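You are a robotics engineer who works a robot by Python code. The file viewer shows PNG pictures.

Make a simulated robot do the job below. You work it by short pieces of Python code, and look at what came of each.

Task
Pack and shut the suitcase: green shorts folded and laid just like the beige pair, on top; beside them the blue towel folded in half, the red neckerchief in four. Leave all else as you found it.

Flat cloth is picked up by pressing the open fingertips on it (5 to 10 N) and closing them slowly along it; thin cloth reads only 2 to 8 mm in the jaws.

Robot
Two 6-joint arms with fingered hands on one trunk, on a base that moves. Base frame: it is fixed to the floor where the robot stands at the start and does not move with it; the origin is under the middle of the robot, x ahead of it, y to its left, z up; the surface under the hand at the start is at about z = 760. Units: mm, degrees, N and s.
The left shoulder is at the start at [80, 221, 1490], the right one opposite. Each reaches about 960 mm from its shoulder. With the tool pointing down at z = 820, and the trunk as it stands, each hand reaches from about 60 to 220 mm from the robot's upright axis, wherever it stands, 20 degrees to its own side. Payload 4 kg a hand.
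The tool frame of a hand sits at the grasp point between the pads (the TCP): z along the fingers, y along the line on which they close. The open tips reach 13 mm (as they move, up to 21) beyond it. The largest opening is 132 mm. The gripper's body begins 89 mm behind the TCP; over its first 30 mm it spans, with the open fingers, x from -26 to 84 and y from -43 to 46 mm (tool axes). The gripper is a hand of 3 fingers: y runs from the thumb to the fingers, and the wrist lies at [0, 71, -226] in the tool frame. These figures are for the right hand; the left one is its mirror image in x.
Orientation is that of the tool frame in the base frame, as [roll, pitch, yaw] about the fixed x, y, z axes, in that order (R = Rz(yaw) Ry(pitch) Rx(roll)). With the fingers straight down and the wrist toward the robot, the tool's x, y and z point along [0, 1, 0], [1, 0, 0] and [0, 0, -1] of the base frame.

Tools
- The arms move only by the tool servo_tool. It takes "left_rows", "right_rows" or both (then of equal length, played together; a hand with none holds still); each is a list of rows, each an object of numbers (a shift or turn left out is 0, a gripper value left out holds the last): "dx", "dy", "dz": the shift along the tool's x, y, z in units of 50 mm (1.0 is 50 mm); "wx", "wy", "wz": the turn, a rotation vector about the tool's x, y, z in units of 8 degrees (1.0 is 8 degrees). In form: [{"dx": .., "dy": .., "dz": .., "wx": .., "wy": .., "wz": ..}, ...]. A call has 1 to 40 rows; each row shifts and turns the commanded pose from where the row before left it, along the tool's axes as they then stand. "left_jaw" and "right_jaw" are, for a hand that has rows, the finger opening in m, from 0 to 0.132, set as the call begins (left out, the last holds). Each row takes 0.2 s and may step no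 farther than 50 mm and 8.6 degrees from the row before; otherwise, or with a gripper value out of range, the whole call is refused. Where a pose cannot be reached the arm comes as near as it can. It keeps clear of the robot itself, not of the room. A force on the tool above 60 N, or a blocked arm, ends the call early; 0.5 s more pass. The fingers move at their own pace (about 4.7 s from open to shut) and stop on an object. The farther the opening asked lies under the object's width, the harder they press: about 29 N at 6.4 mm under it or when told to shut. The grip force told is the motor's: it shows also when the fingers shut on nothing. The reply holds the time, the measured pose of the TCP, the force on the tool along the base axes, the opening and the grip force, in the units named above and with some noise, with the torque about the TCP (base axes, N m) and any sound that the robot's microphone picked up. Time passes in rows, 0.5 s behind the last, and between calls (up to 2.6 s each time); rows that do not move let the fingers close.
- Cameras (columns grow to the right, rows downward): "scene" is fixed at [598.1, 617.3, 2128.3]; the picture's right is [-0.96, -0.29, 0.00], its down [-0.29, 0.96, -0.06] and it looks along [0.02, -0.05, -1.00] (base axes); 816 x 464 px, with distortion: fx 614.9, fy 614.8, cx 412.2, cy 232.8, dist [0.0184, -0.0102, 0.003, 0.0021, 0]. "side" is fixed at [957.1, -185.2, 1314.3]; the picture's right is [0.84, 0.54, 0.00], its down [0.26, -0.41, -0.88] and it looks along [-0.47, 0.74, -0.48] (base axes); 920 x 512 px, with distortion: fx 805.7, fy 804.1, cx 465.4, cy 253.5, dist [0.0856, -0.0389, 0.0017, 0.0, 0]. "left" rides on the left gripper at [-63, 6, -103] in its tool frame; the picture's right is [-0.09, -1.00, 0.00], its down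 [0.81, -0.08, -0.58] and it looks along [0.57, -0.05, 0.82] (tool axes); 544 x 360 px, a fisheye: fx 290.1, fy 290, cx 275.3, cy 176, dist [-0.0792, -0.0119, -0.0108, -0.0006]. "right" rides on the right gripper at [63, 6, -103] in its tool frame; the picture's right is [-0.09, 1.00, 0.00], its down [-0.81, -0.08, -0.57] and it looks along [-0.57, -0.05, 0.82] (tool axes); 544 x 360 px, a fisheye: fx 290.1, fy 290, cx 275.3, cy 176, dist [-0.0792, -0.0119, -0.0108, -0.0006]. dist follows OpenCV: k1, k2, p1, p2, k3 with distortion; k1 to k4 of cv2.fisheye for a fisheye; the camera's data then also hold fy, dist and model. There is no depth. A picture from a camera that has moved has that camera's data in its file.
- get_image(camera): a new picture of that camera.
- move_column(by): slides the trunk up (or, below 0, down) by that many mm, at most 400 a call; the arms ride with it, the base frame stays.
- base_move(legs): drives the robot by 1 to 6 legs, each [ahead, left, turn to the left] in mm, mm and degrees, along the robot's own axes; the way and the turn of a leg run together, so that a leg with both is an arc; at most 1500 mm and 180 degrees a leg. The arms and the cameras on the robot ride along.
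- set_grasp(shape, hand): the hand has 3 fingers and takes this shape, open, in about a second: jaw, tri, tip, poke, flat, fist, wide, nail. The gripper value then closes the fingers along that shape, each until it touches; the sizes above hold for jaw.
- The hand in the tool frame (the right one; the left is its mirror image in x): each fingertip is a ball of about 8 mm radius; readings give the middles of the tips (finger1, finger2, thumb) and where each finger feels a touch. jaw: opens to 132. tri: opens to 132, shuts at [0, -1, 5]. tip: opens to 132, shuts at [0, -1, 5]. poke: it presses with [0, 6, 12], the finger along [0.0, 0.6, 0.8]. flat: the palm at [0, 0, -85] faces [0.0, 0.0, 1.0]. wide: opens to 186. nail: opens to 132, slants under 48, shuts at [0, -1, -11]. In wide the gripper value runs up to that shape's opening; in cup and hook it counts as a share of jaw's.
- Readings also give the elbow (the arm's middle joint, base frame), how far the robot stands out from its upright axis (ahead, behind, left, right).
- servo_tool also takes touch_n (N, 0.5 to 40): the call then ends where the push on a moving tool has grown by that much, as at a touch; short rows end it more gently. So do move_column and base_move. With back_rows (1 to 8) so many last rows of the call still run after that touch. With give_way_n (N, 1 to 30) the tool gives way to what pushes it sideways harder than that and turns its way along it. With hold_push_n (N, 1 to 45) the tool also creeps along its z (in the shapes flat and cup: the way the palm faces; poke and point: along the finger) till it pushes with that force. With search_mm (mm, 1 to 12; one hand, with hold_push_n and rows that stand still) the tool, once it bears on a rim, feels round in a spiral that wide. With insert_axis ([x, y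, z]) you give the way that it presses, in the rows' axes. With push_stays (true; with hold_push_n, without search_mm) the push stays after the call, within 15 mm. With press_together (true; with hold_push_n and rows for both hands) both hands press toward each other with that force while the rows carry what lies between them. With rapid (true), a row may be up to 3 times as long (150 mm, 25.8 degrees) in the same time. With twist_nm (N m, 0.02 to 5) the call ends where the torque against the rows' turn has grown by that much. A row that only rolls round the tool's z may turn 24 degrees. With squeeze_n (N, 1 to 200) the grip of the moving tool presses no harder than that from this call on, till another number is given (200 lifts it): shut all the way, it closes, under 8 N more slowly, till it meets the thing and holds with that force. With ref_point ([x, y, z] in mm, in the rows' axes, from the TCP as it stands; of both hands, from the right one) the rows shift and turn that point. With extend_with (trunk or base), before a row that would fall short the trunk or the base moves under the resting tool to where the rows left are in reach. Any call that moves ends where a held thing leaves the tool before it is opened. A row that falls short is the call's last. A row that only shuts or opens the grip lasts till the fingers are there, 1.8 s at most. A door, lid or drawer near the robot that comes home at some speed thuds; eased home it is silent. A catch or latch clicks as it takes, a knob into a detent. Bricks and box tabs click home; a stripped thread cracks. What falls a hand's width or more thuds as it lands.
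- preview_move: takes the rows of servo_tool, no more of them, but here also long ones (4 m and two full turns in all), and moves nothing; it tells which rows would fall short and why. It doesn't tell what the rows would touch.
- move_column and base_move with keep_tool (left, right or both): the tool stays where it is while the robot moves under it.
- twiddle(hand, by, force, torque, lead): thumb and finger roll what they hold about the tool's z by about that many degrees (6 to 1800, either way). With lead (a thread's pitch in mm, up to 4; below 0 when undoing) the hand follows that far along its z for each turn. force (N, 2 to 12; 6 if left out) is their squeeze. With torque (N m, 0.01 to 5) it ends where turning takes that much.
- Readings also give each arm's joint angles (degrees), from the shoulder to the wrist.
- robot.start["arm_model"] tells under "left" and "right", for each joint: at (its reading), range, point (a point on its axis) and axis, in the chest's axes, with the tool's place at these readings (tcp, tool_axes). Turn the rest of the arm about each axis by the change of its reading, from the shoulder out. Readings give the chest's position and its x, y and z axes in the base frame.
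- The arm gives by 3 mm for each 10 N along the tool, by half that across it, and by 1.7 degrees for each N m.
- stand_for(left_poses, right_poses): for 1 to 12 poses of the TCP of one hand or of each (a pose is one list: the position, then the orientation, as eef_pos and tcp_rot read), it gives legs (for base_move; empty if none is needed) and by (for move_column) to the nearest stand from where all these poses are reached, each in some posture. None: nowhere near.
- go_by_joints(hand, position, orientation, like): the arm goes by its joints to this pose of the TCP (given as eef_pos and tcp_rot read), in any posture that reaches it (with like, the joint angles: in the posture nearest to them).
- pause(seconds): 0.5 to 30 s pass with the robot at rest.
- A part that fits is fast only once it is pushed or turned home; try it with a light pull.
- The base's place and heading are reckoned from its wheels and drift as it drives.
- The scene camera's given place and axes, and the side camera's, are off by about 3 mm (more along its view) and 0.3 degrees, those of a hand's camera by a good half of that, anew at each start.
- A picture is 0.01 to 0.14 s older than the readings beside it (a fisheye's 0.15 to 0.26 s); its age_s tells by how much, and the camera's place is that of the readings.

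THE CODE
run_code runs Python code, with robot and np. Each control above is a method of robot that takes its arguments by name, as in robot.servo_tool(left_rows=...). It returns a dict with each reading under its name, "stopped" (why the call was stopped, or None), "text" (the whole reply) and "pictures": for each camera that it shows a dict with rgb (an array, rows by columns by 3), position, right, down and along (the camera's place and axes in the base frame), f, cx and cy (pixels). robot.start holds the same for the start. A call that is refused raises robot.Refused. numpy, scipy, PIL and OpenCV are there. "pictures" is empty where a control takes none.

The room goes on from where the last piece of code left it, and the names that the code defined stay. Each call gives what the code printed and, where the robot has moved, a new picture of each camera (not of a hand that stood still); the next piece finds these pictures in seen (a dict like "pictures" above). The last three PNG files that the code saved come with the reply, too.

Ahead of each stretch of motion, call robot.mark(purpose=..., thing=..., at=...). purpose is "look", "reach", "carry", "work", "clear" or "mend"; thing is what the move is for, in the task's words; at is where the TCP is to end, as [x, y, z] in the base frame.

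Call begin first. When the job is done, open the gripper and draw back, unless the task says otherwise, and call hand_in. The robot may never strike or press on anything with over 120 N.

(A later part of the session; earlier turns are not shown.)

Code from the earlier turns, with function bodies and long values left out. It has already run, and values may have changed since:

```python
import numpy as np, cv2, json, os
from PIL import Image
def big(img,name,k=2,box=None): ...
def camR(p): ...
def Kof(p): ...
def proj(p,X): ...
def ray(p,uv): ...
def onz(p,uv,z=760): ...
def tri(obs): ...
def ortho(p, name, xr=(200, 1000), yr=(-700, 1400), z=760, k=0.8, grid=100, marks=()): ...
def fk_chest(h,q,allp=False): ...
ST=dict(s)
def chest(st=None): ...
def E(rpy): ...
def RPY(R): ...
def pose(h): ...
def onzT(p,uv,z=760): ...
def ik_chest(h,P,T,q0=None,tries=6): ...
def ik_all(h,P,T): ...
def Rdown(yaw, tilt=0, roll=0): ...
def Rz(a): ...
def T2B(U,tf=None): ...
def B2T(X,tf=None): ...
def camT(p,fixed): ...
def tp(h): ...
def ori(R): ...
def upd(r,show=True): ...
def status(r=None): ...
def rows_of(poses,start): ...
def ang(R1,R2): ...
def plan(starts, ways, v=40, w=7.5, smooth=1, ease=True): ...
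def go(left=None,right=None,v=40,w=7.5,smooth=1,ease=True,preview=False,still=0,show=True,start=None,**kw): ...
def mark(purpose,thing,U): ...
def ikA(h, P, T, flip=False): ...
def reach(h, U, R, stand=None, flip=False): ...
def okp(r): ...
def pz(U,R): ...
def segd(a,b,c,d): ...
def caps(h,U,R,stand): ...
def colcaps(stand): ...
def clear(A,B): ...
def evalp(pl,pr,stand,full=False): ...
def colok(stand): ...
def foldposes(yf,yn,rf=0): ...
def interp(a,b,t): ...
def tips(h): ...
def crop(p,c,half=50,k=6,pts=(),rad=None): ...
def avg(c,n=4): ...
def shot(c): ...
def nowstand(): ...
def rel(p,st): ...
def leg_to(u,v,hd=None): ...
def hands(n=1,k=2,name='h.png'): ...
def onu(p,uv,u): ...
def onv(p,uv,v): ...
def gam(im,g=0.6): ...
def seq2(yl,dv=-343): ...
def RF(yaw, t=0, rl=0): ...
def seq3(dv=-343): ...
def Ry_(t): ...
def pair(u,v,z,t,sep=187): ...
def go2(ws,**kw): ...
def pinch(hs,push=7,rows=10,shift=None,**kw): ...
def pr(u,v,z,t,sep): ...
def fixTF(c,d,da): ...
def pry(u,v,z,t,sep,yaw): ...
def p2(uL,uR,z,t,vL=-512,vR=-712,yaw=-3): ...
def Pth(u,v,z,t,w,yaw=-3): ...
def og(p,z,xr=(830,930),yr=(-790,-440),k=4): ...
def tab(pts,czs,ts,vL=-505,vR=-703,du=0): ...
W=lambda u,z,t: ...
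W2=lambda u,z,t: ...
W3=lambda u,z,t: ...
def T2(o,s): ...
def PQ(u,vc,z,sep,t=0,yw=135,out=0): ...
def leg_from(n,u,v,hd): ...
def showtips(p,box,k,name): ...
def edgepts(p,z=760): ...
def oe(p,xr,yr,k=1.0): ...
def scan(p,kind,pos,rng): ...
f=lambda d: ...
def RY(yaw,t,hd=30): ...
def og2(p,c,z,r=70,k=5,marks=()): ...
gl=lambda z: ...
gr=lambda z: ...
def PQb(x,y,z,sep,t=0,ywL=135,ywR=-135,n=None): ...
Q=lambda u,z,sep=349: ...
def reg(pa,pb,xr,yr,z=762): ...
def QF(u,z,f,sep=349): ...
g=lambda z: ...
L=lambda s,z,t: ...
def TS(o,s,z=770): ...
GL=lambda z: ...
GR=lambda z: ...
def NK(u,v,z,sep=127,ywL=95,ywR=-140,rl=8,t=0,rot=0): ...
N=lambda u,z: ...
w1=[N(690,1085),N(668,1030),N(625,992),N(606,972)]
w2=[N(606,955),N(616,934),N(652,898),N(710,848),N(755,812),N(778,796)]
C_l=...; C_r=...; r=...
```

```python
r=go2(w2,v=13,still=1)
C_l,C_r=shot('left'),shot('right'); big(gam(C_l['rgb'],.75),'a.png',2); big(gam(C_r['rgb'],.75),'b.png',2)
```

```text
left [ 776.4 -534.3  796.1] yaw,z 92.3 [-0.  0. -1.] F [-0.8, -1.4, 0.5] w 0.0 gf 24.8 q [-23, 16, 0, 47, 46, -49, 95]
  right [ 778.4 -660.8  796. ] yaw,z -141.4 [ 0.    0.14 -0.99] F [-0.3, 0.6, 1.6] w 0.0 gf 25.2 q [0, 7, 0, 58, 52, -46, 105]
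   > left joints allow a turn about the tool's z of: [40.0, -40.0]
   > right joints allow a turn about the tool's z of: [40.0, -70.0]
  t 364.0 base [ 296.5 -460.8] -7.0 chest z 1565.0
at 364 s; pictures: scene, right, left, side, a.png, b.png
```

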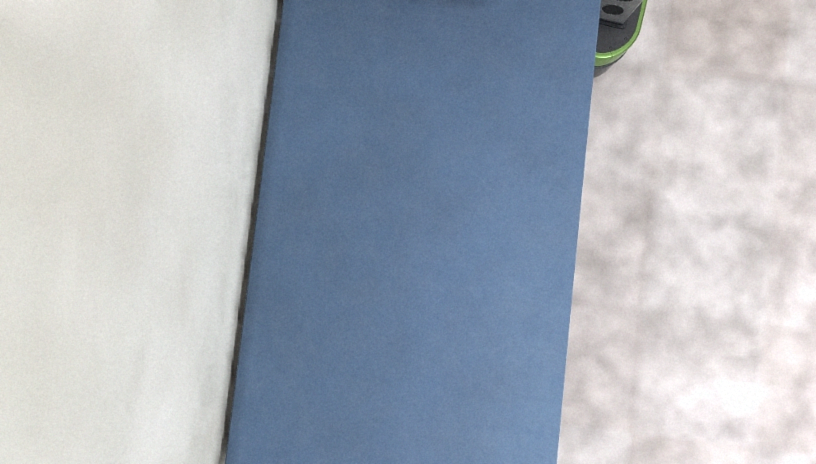

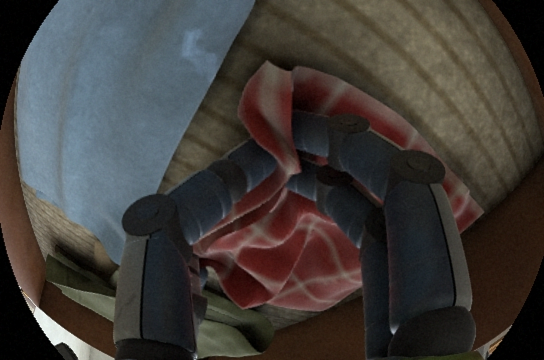

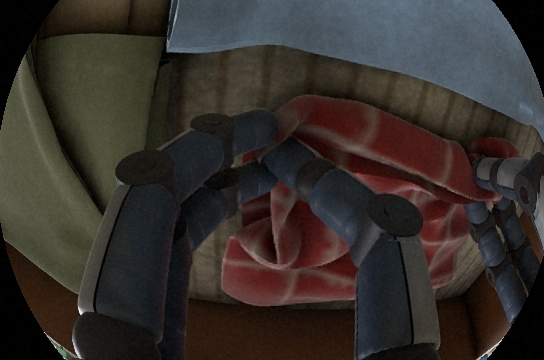

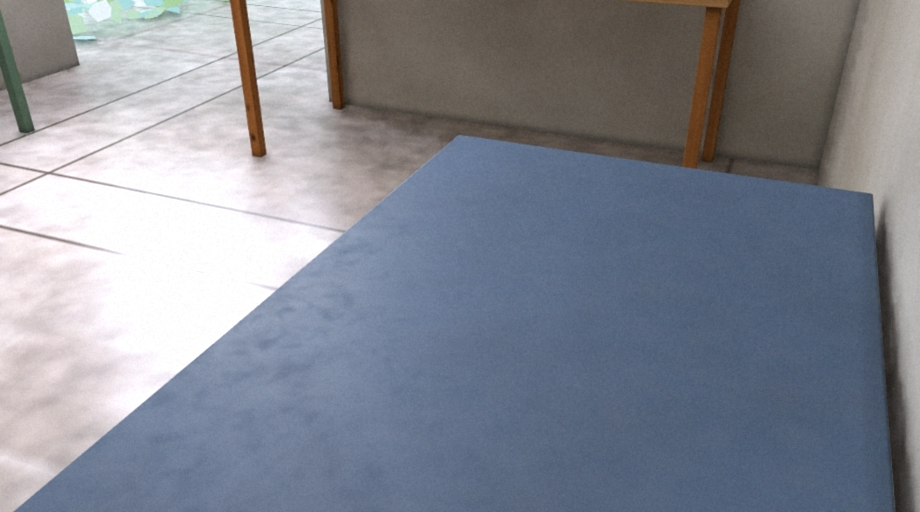

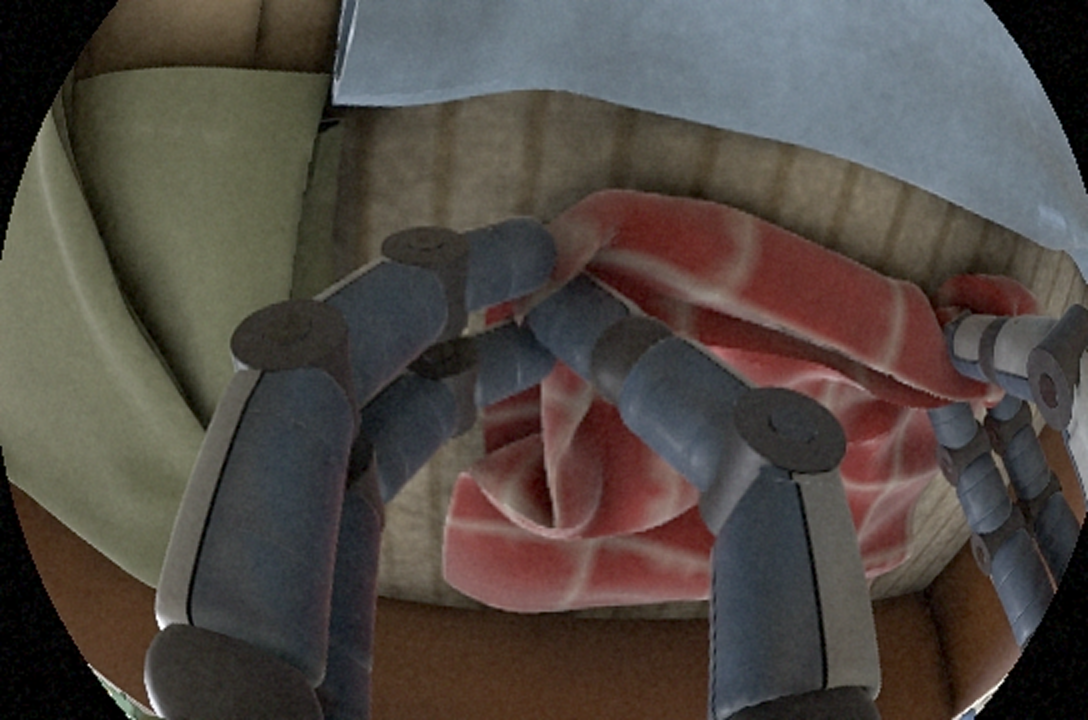

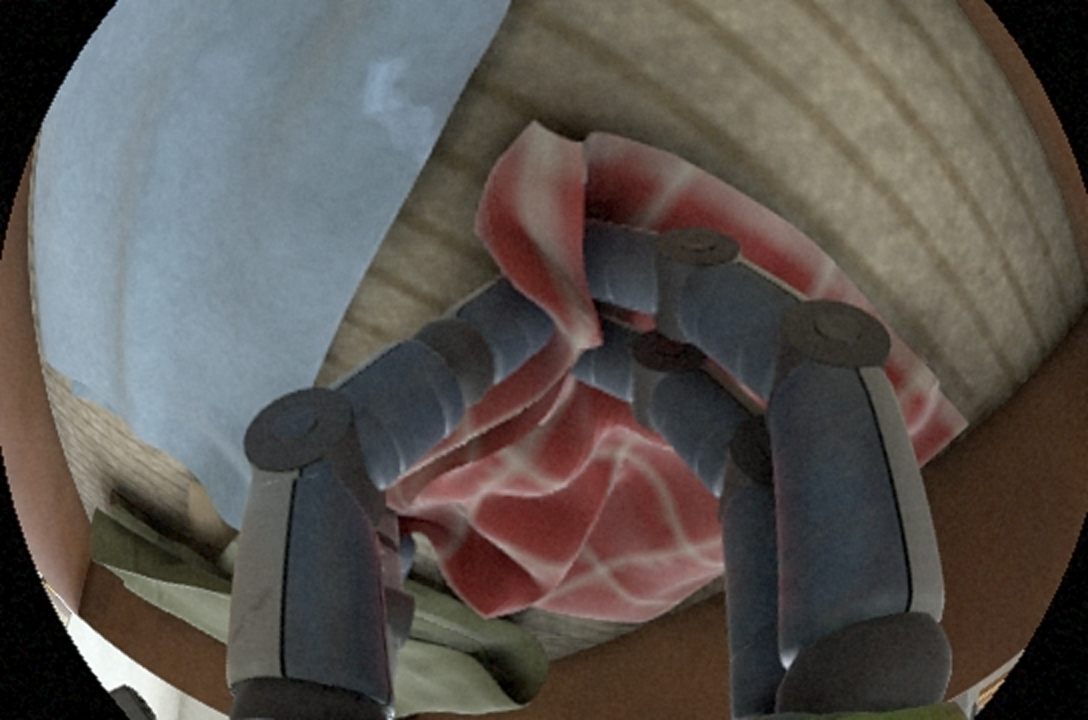

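```python
D_l,D_r=C_l,C_r
r=go(left=[((792,-535,800),RF(92)),((808,-536,802),RF(92))],right=[((787,-661,799),RF(-141,0,8)),((794,-661,800),RF(-141,0,8))],v=6,still=1)
C_l,C_r=avg('left',2),avg('right',2); big(gam(C_l['rgb'],.75),'a.png',2); big(gam(C_r['rgb'],.75),'b.png',2)
Image.fromarray(np.hstack([og(p,785,(580,860),(-780,-470),2.4) for p in (C_l,C_r)])).save('c.png')
```

```text
left [ 808.7 -536.2  801. ] yaw,z 91.7 [ 0.   -0.01 -1.  ] F [-1.9, -2.2, -0.4] w 0.0 gf 24.8 q [-21, 22, 0, 38, 48, -49, 90]
  right [ 794.3 -661.2  799.3] yaw,z -140.9 [-0.    0.14 -0.99] F [0.5, 1.9, -0.4] w 0.0 gf 25.0 q [0, 9, 0, 55, 52, -46, 104]
   > left joints allow a turn about the tool's z of: [20.0, -40.0]
   > right joints allow a turn about the tool's z of: [30.0, -60.0]
  t 365.9 base [ 296.5 -460.8] -7.0 chest z 1564.9
at 366 s; pictures: scene, right, left, side, a.png, b.png, c.png
```

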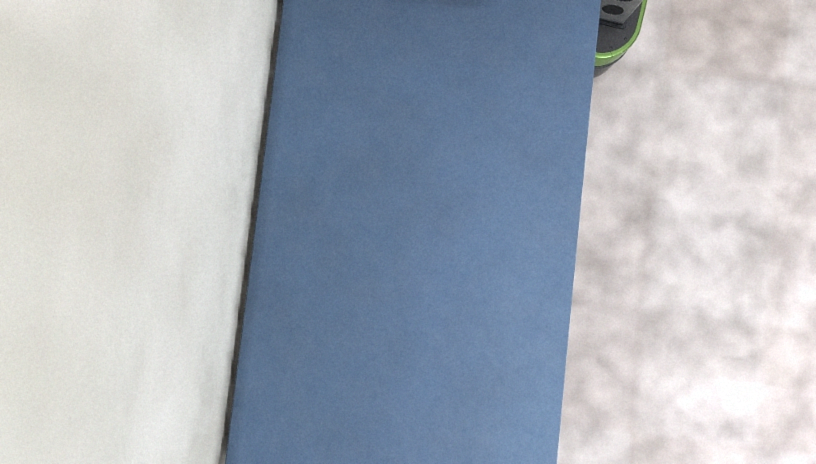

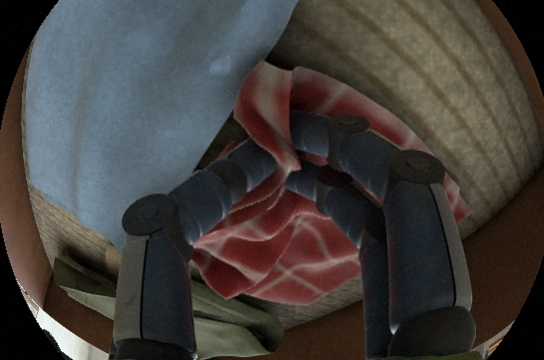

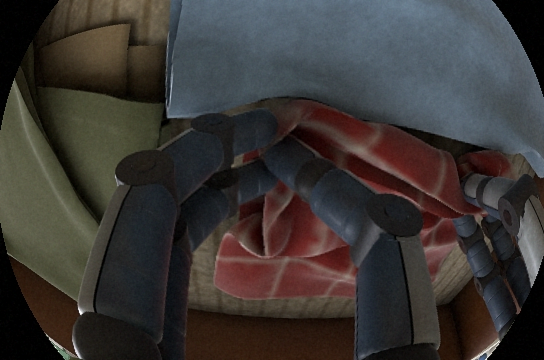

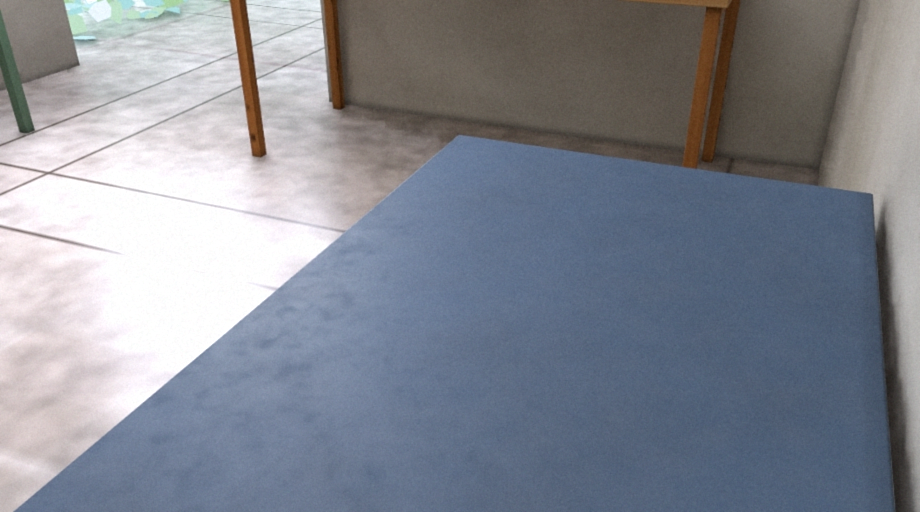

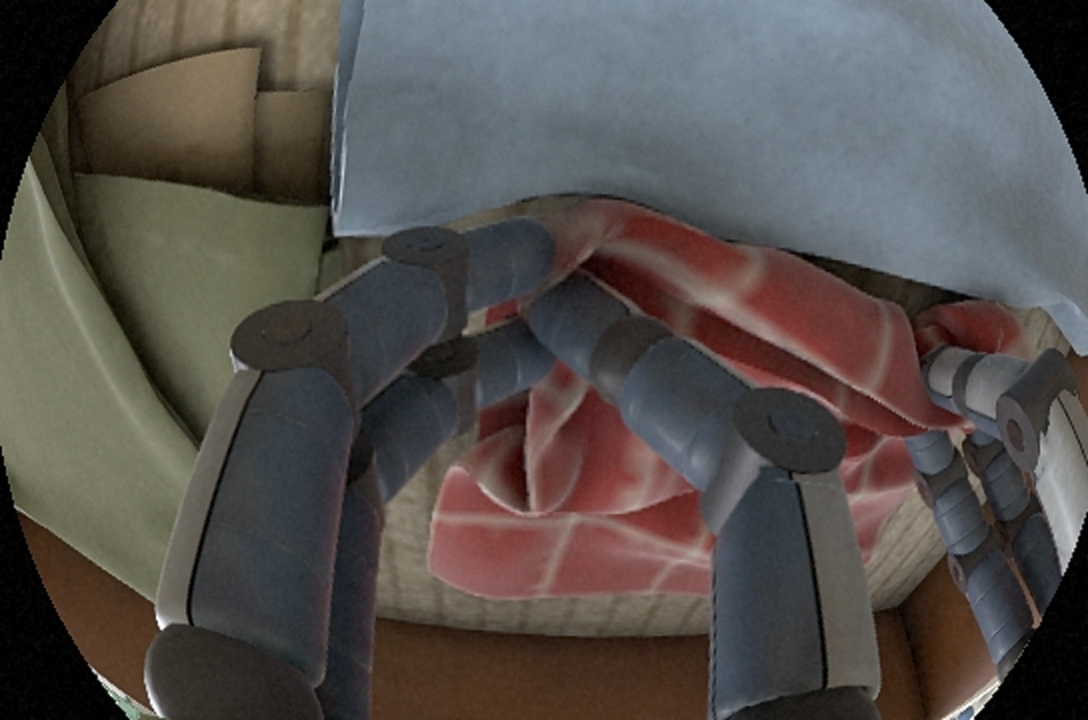

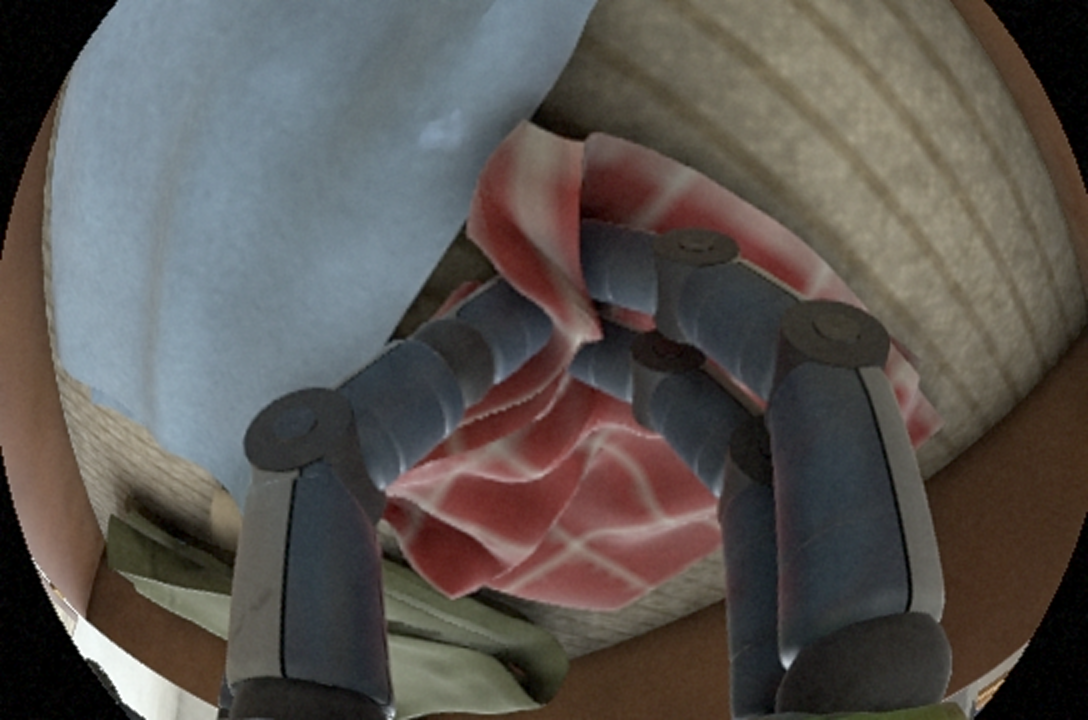

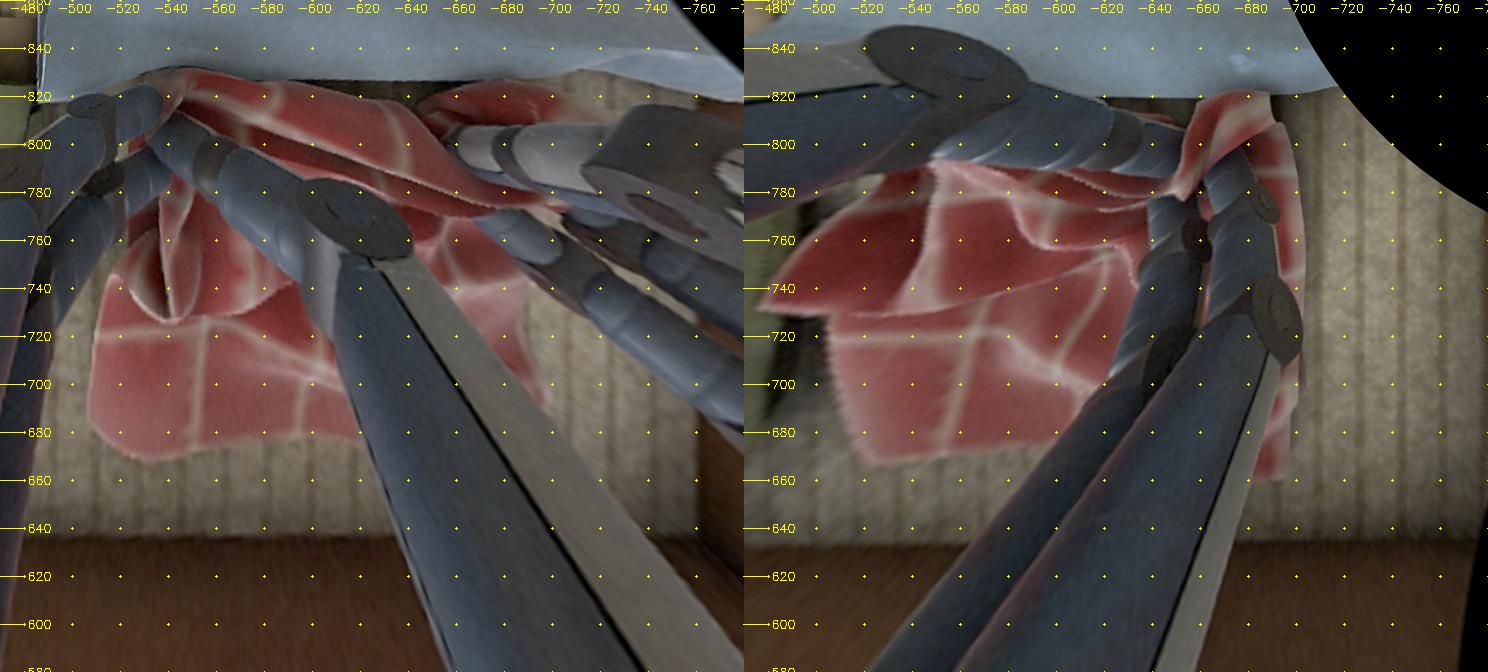

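```python
mark('mend','red neckerchief',N(610,985)[0][0])
w1=[N(770,870),N(705,960),N(665,1005),N(622,992),N(607,982)]
r=go2(w1,preview=True)
if okp(r):
    r=go2(w1[:3],v=20,still=2,show=False)
    C_l,C_r=shot('left'),shot('right'); big(gam(C_l['rgb'],.75),'a.png',2); big(gam(C_r['rgb'],.75),'b.png',2)
```

```text
9 rows: every row is in reach
left fingertips at the last pose, as now bent (base frame): [[717.0, -373.0, 977.0], [694.0, -381.0, 978.0], [708.0, -387.0, 978.0]]
right fingertips at the last pose, as now bent (base frame): [[739.0, -518.0, 977.0], [722.0, -500.0, 976.0], [741.0, -496.0, 979.0]]
at 370 s; pictures: scene, right, left, side, a.png, b.png
```

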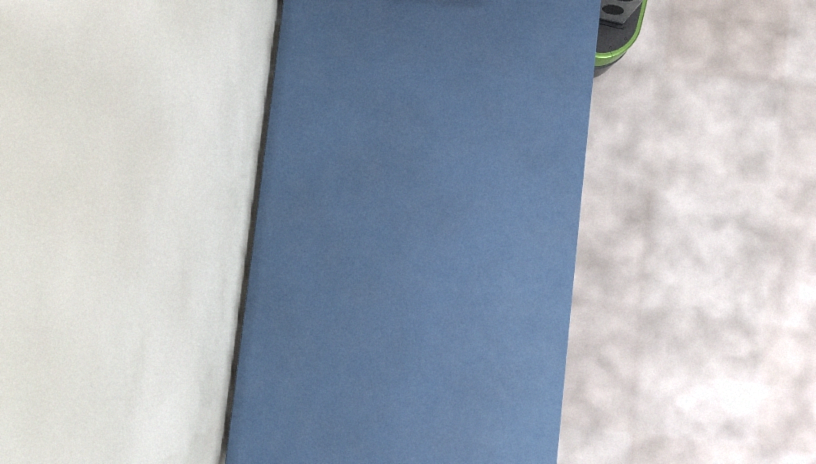

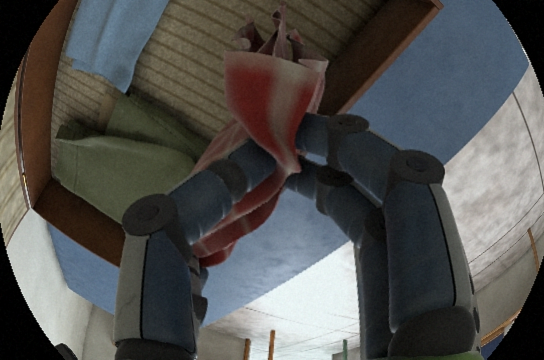

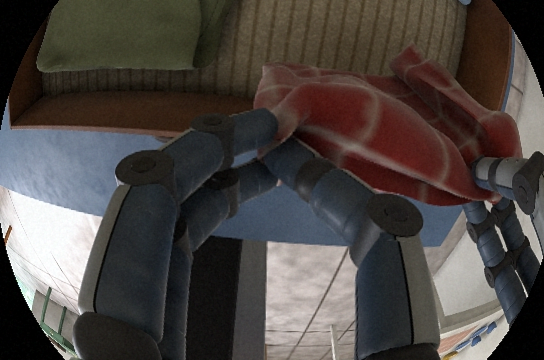

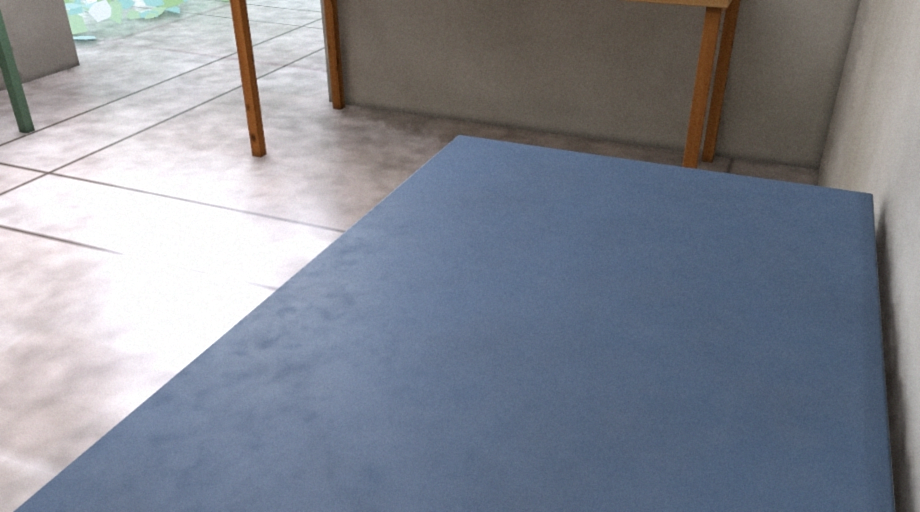

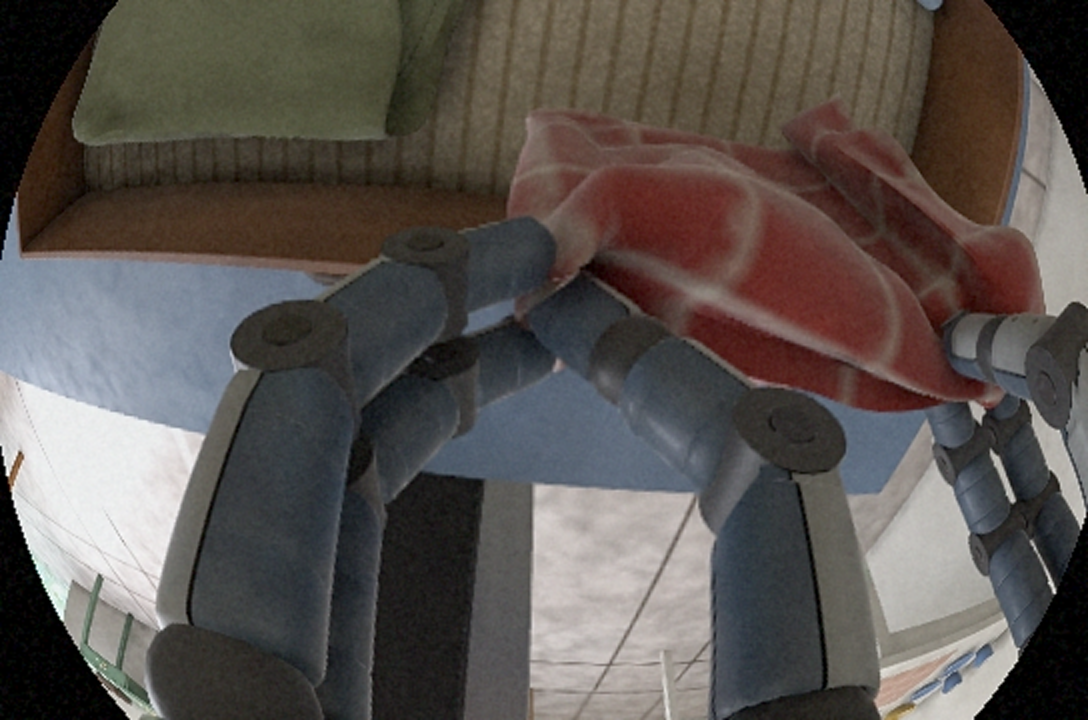

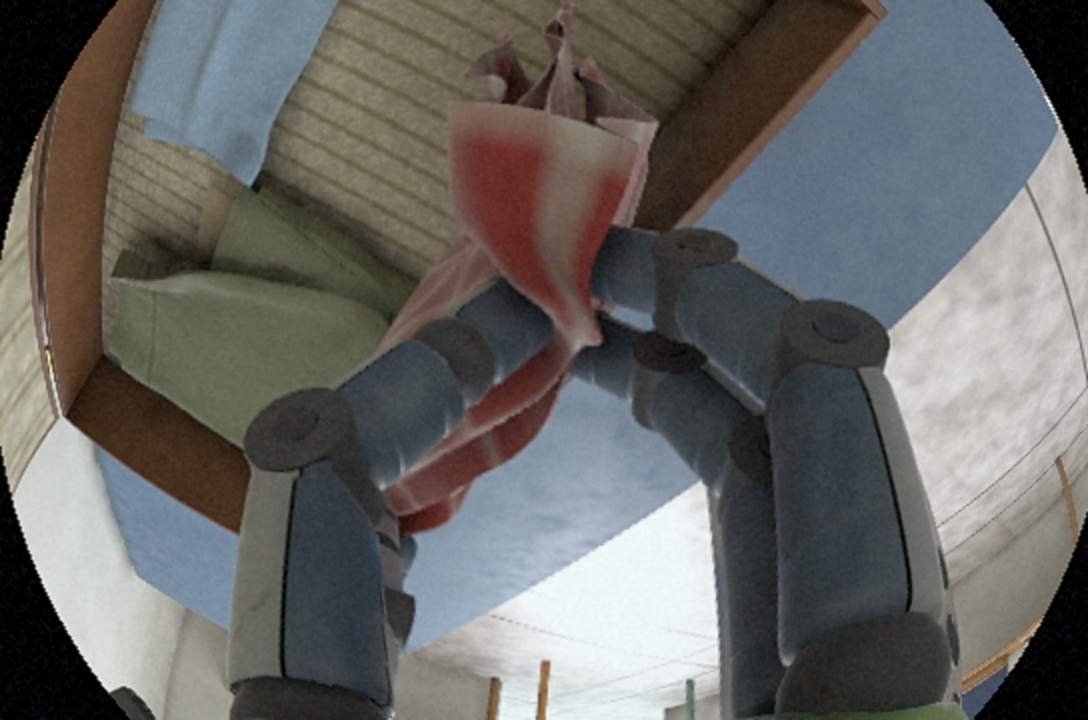

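```python
N2=lambda u,z,t=0,du=0:(lambda p:((p[0][0]+[du,0,0],p[0][1]),p[1]))(NK(u,-598,z,126,92,-141,8,t))
n=nowstand()
for t in (0,-10,-20):
    print(t,[evalp(*N2(u,z,t),n,True) for u,z in ((600,1085),(550,1085),(545,1010),(600,975),(680,930))])
r=go2([N2(640,1075,-5),N2(585,1088,-12),N2(548,1075,-15),N2(548,1020,-15),N2(610,975,-10),N2(700,915,-5),N2(765,850),N2(790,802,0,10)],preview=True)
```

```text
0 [(10.1, 27), (5.2, -1), (16.8, -7), (27.4, 26), (44.1, 27)]
-10 [(14.0, 27), (8.2, 26), (19.1, 17), (30.5, 27), (40.3, 27)]
-20 [(10.1, 26), (10.3, 26), (21.6, 26), (26.0, 26), (32.8, 26)]
16 rows: every row is in reach
left fingertips at the last pose, as now bent (base frame): [[905.0, -334.0, 795.0], [882.0, -342.0, 796.0], [896.0, -348.0, 796.0]]
right fingertips at the last pose, as now bent (base frame): [[918.0, -482.0, 796.0], [901.0, -464.0, 796.0], [920.0, -460.0, 799.0]]
at 370 s; pictures: scene, side
```

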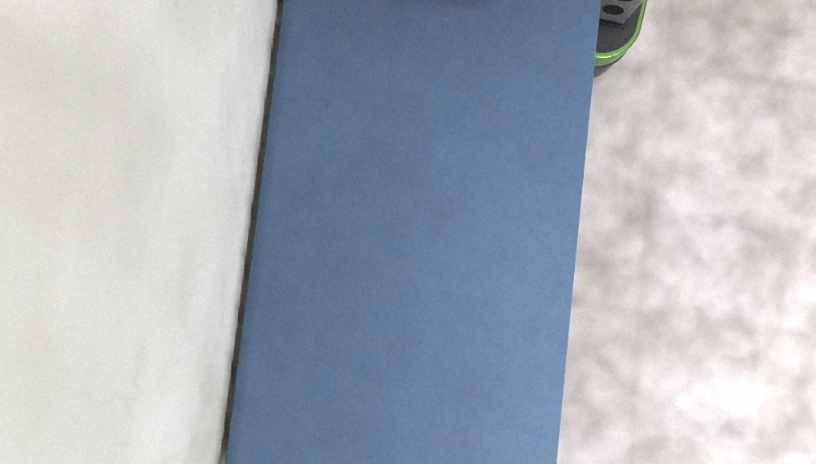

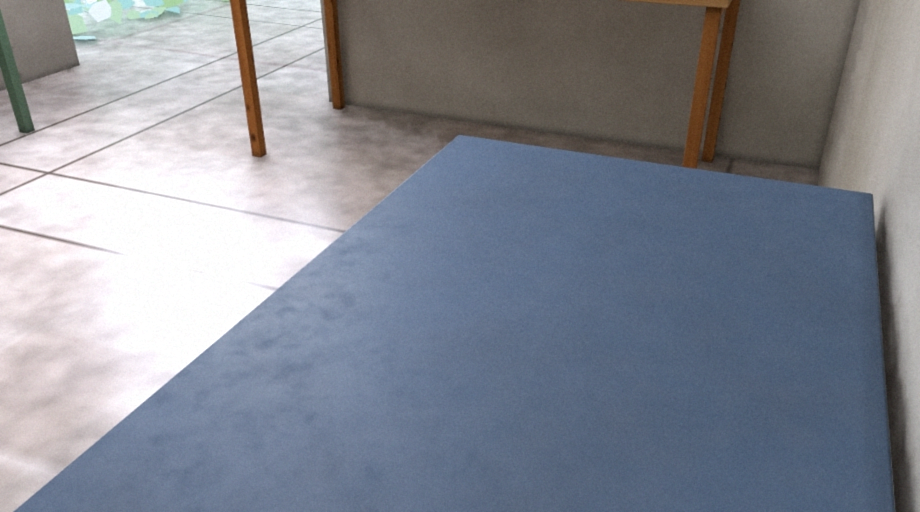

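```python
w1=[N2(650,1080,-5),N2(590,1092,-12),N2(543,1085,-16)]
w2=[N2(543,1025,-16),N2(610,985,-11),N2(700,945,-6,3),N2(750,905,-3,7),N2(778,860,0,10),N2(789,802,0,13)]
r=go2(w1+w2,preview=True)
if okp(r):
    r=go2(w1,v=20,still=3,show=False)
    r=go2(w2[:3],v=16,show=False)
    C_l,C_r=shot('left'),shot('right'); big(gam(C_l['rgb'],.75),'a.png',2); big(gam(C_r['rgb'],.75),'b.png',2)
```

```text
17 rows: every row is in reach
left fingertips at the last pose, as now bent (base frame): [[907.0, -333.0, 795.0], [884.0, -341.0, 797.0], [898.0, -347.0, 797.0]]
right fingertips at the last pose, as now bent (base frame): [[917.0, -482.0, 796.0], [900.0, -464.0, 796.0], [919.0, -460.0, 799.0]]
at 377 s; pictures: scene, right, left, side, a.png, b.png
```

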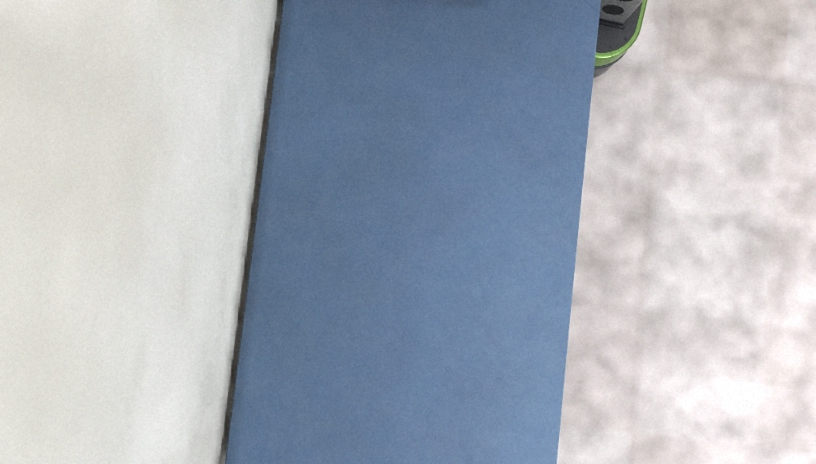

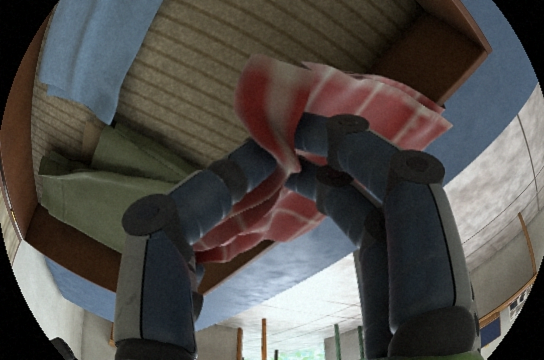

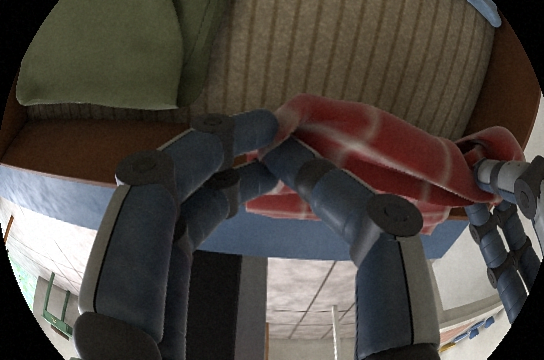

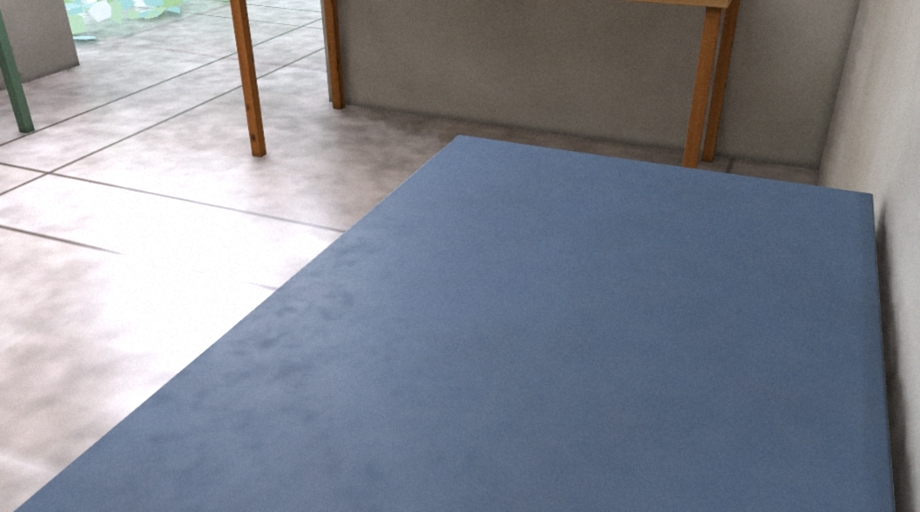

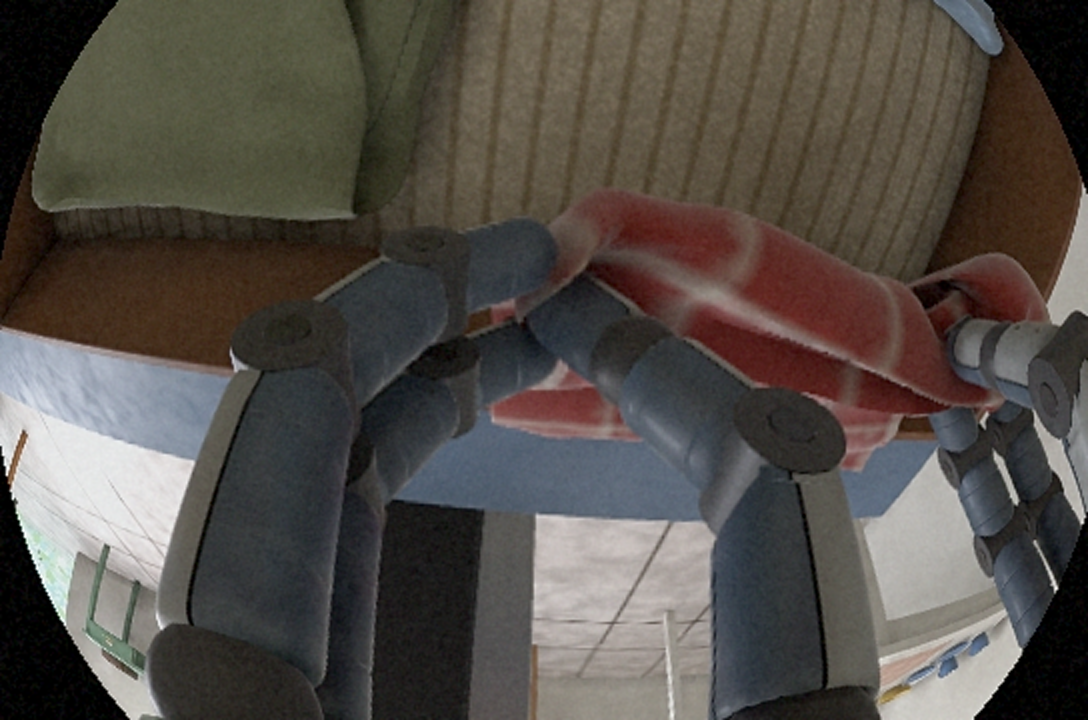

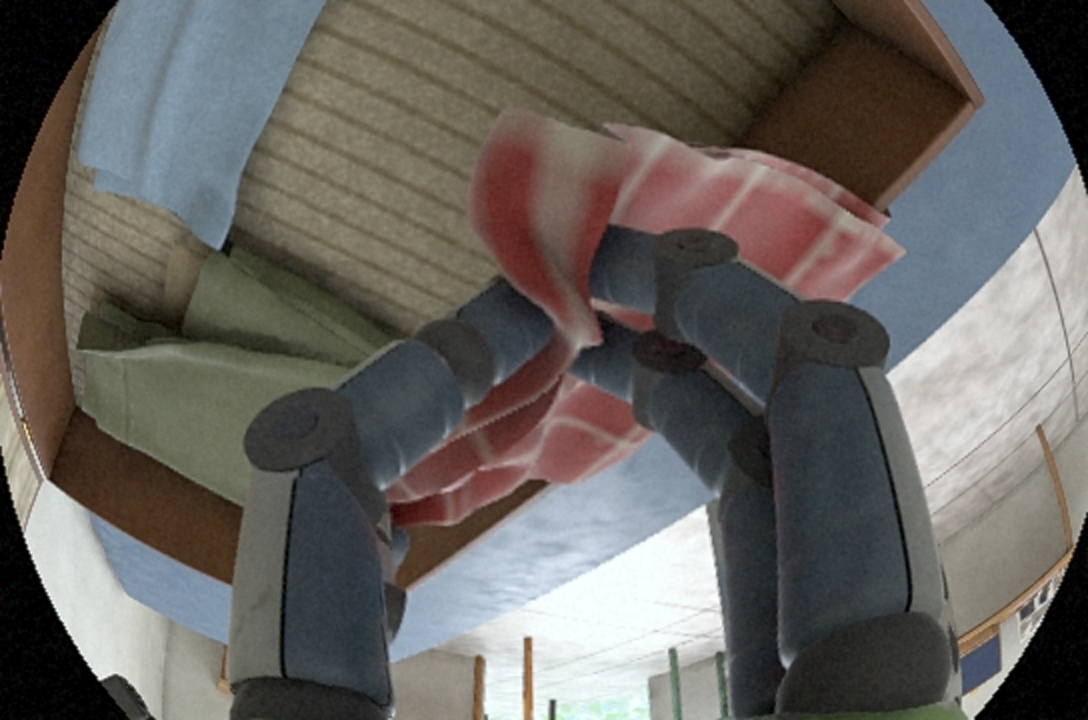

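```python
r=go2(w2[3:],v=11,still=1)
C_l,C_r=avg('left',2),avg('right',2); big(gam(C_l['rgb'],.75),'a.png',2); big(gam(C_r['rgb'],.75),'b.png',2)
Image.fromarray(np.hstack([og(p,782,(580,860),(-780,-470),2.4) for p in (C_l,C_r)])).save('c.png')
```

```text
left [ 801.2 -535.   802. ] yaw,z 92.0 [-0.    0.01 -1.  ] F [-0.9, -2.7, -0.2] w 0.0 gf 24.5 q [-21, 20, 0, 42, 46, -50, 93]
  right [ 789.8 -661.2  801.1] yaw,z -141.2 [ 0.    0.13 -0.99] F [0.5, 2.5, 0.5] w 0.0 gf 25.4 q [0, 8, 0, 57, 51, -46, 106]
   > left joints allow a turn about the tool's z of: [30.0, -50.0]
   > right joints allow a turn about the tool's z of: [30.0, -70.0]
  t 381.2 base [ 296.5 -460.8] -7.0 chest z 1564.9
at 381 s; pictures: scene, right, left, side, a.png, b.png, c.png
```

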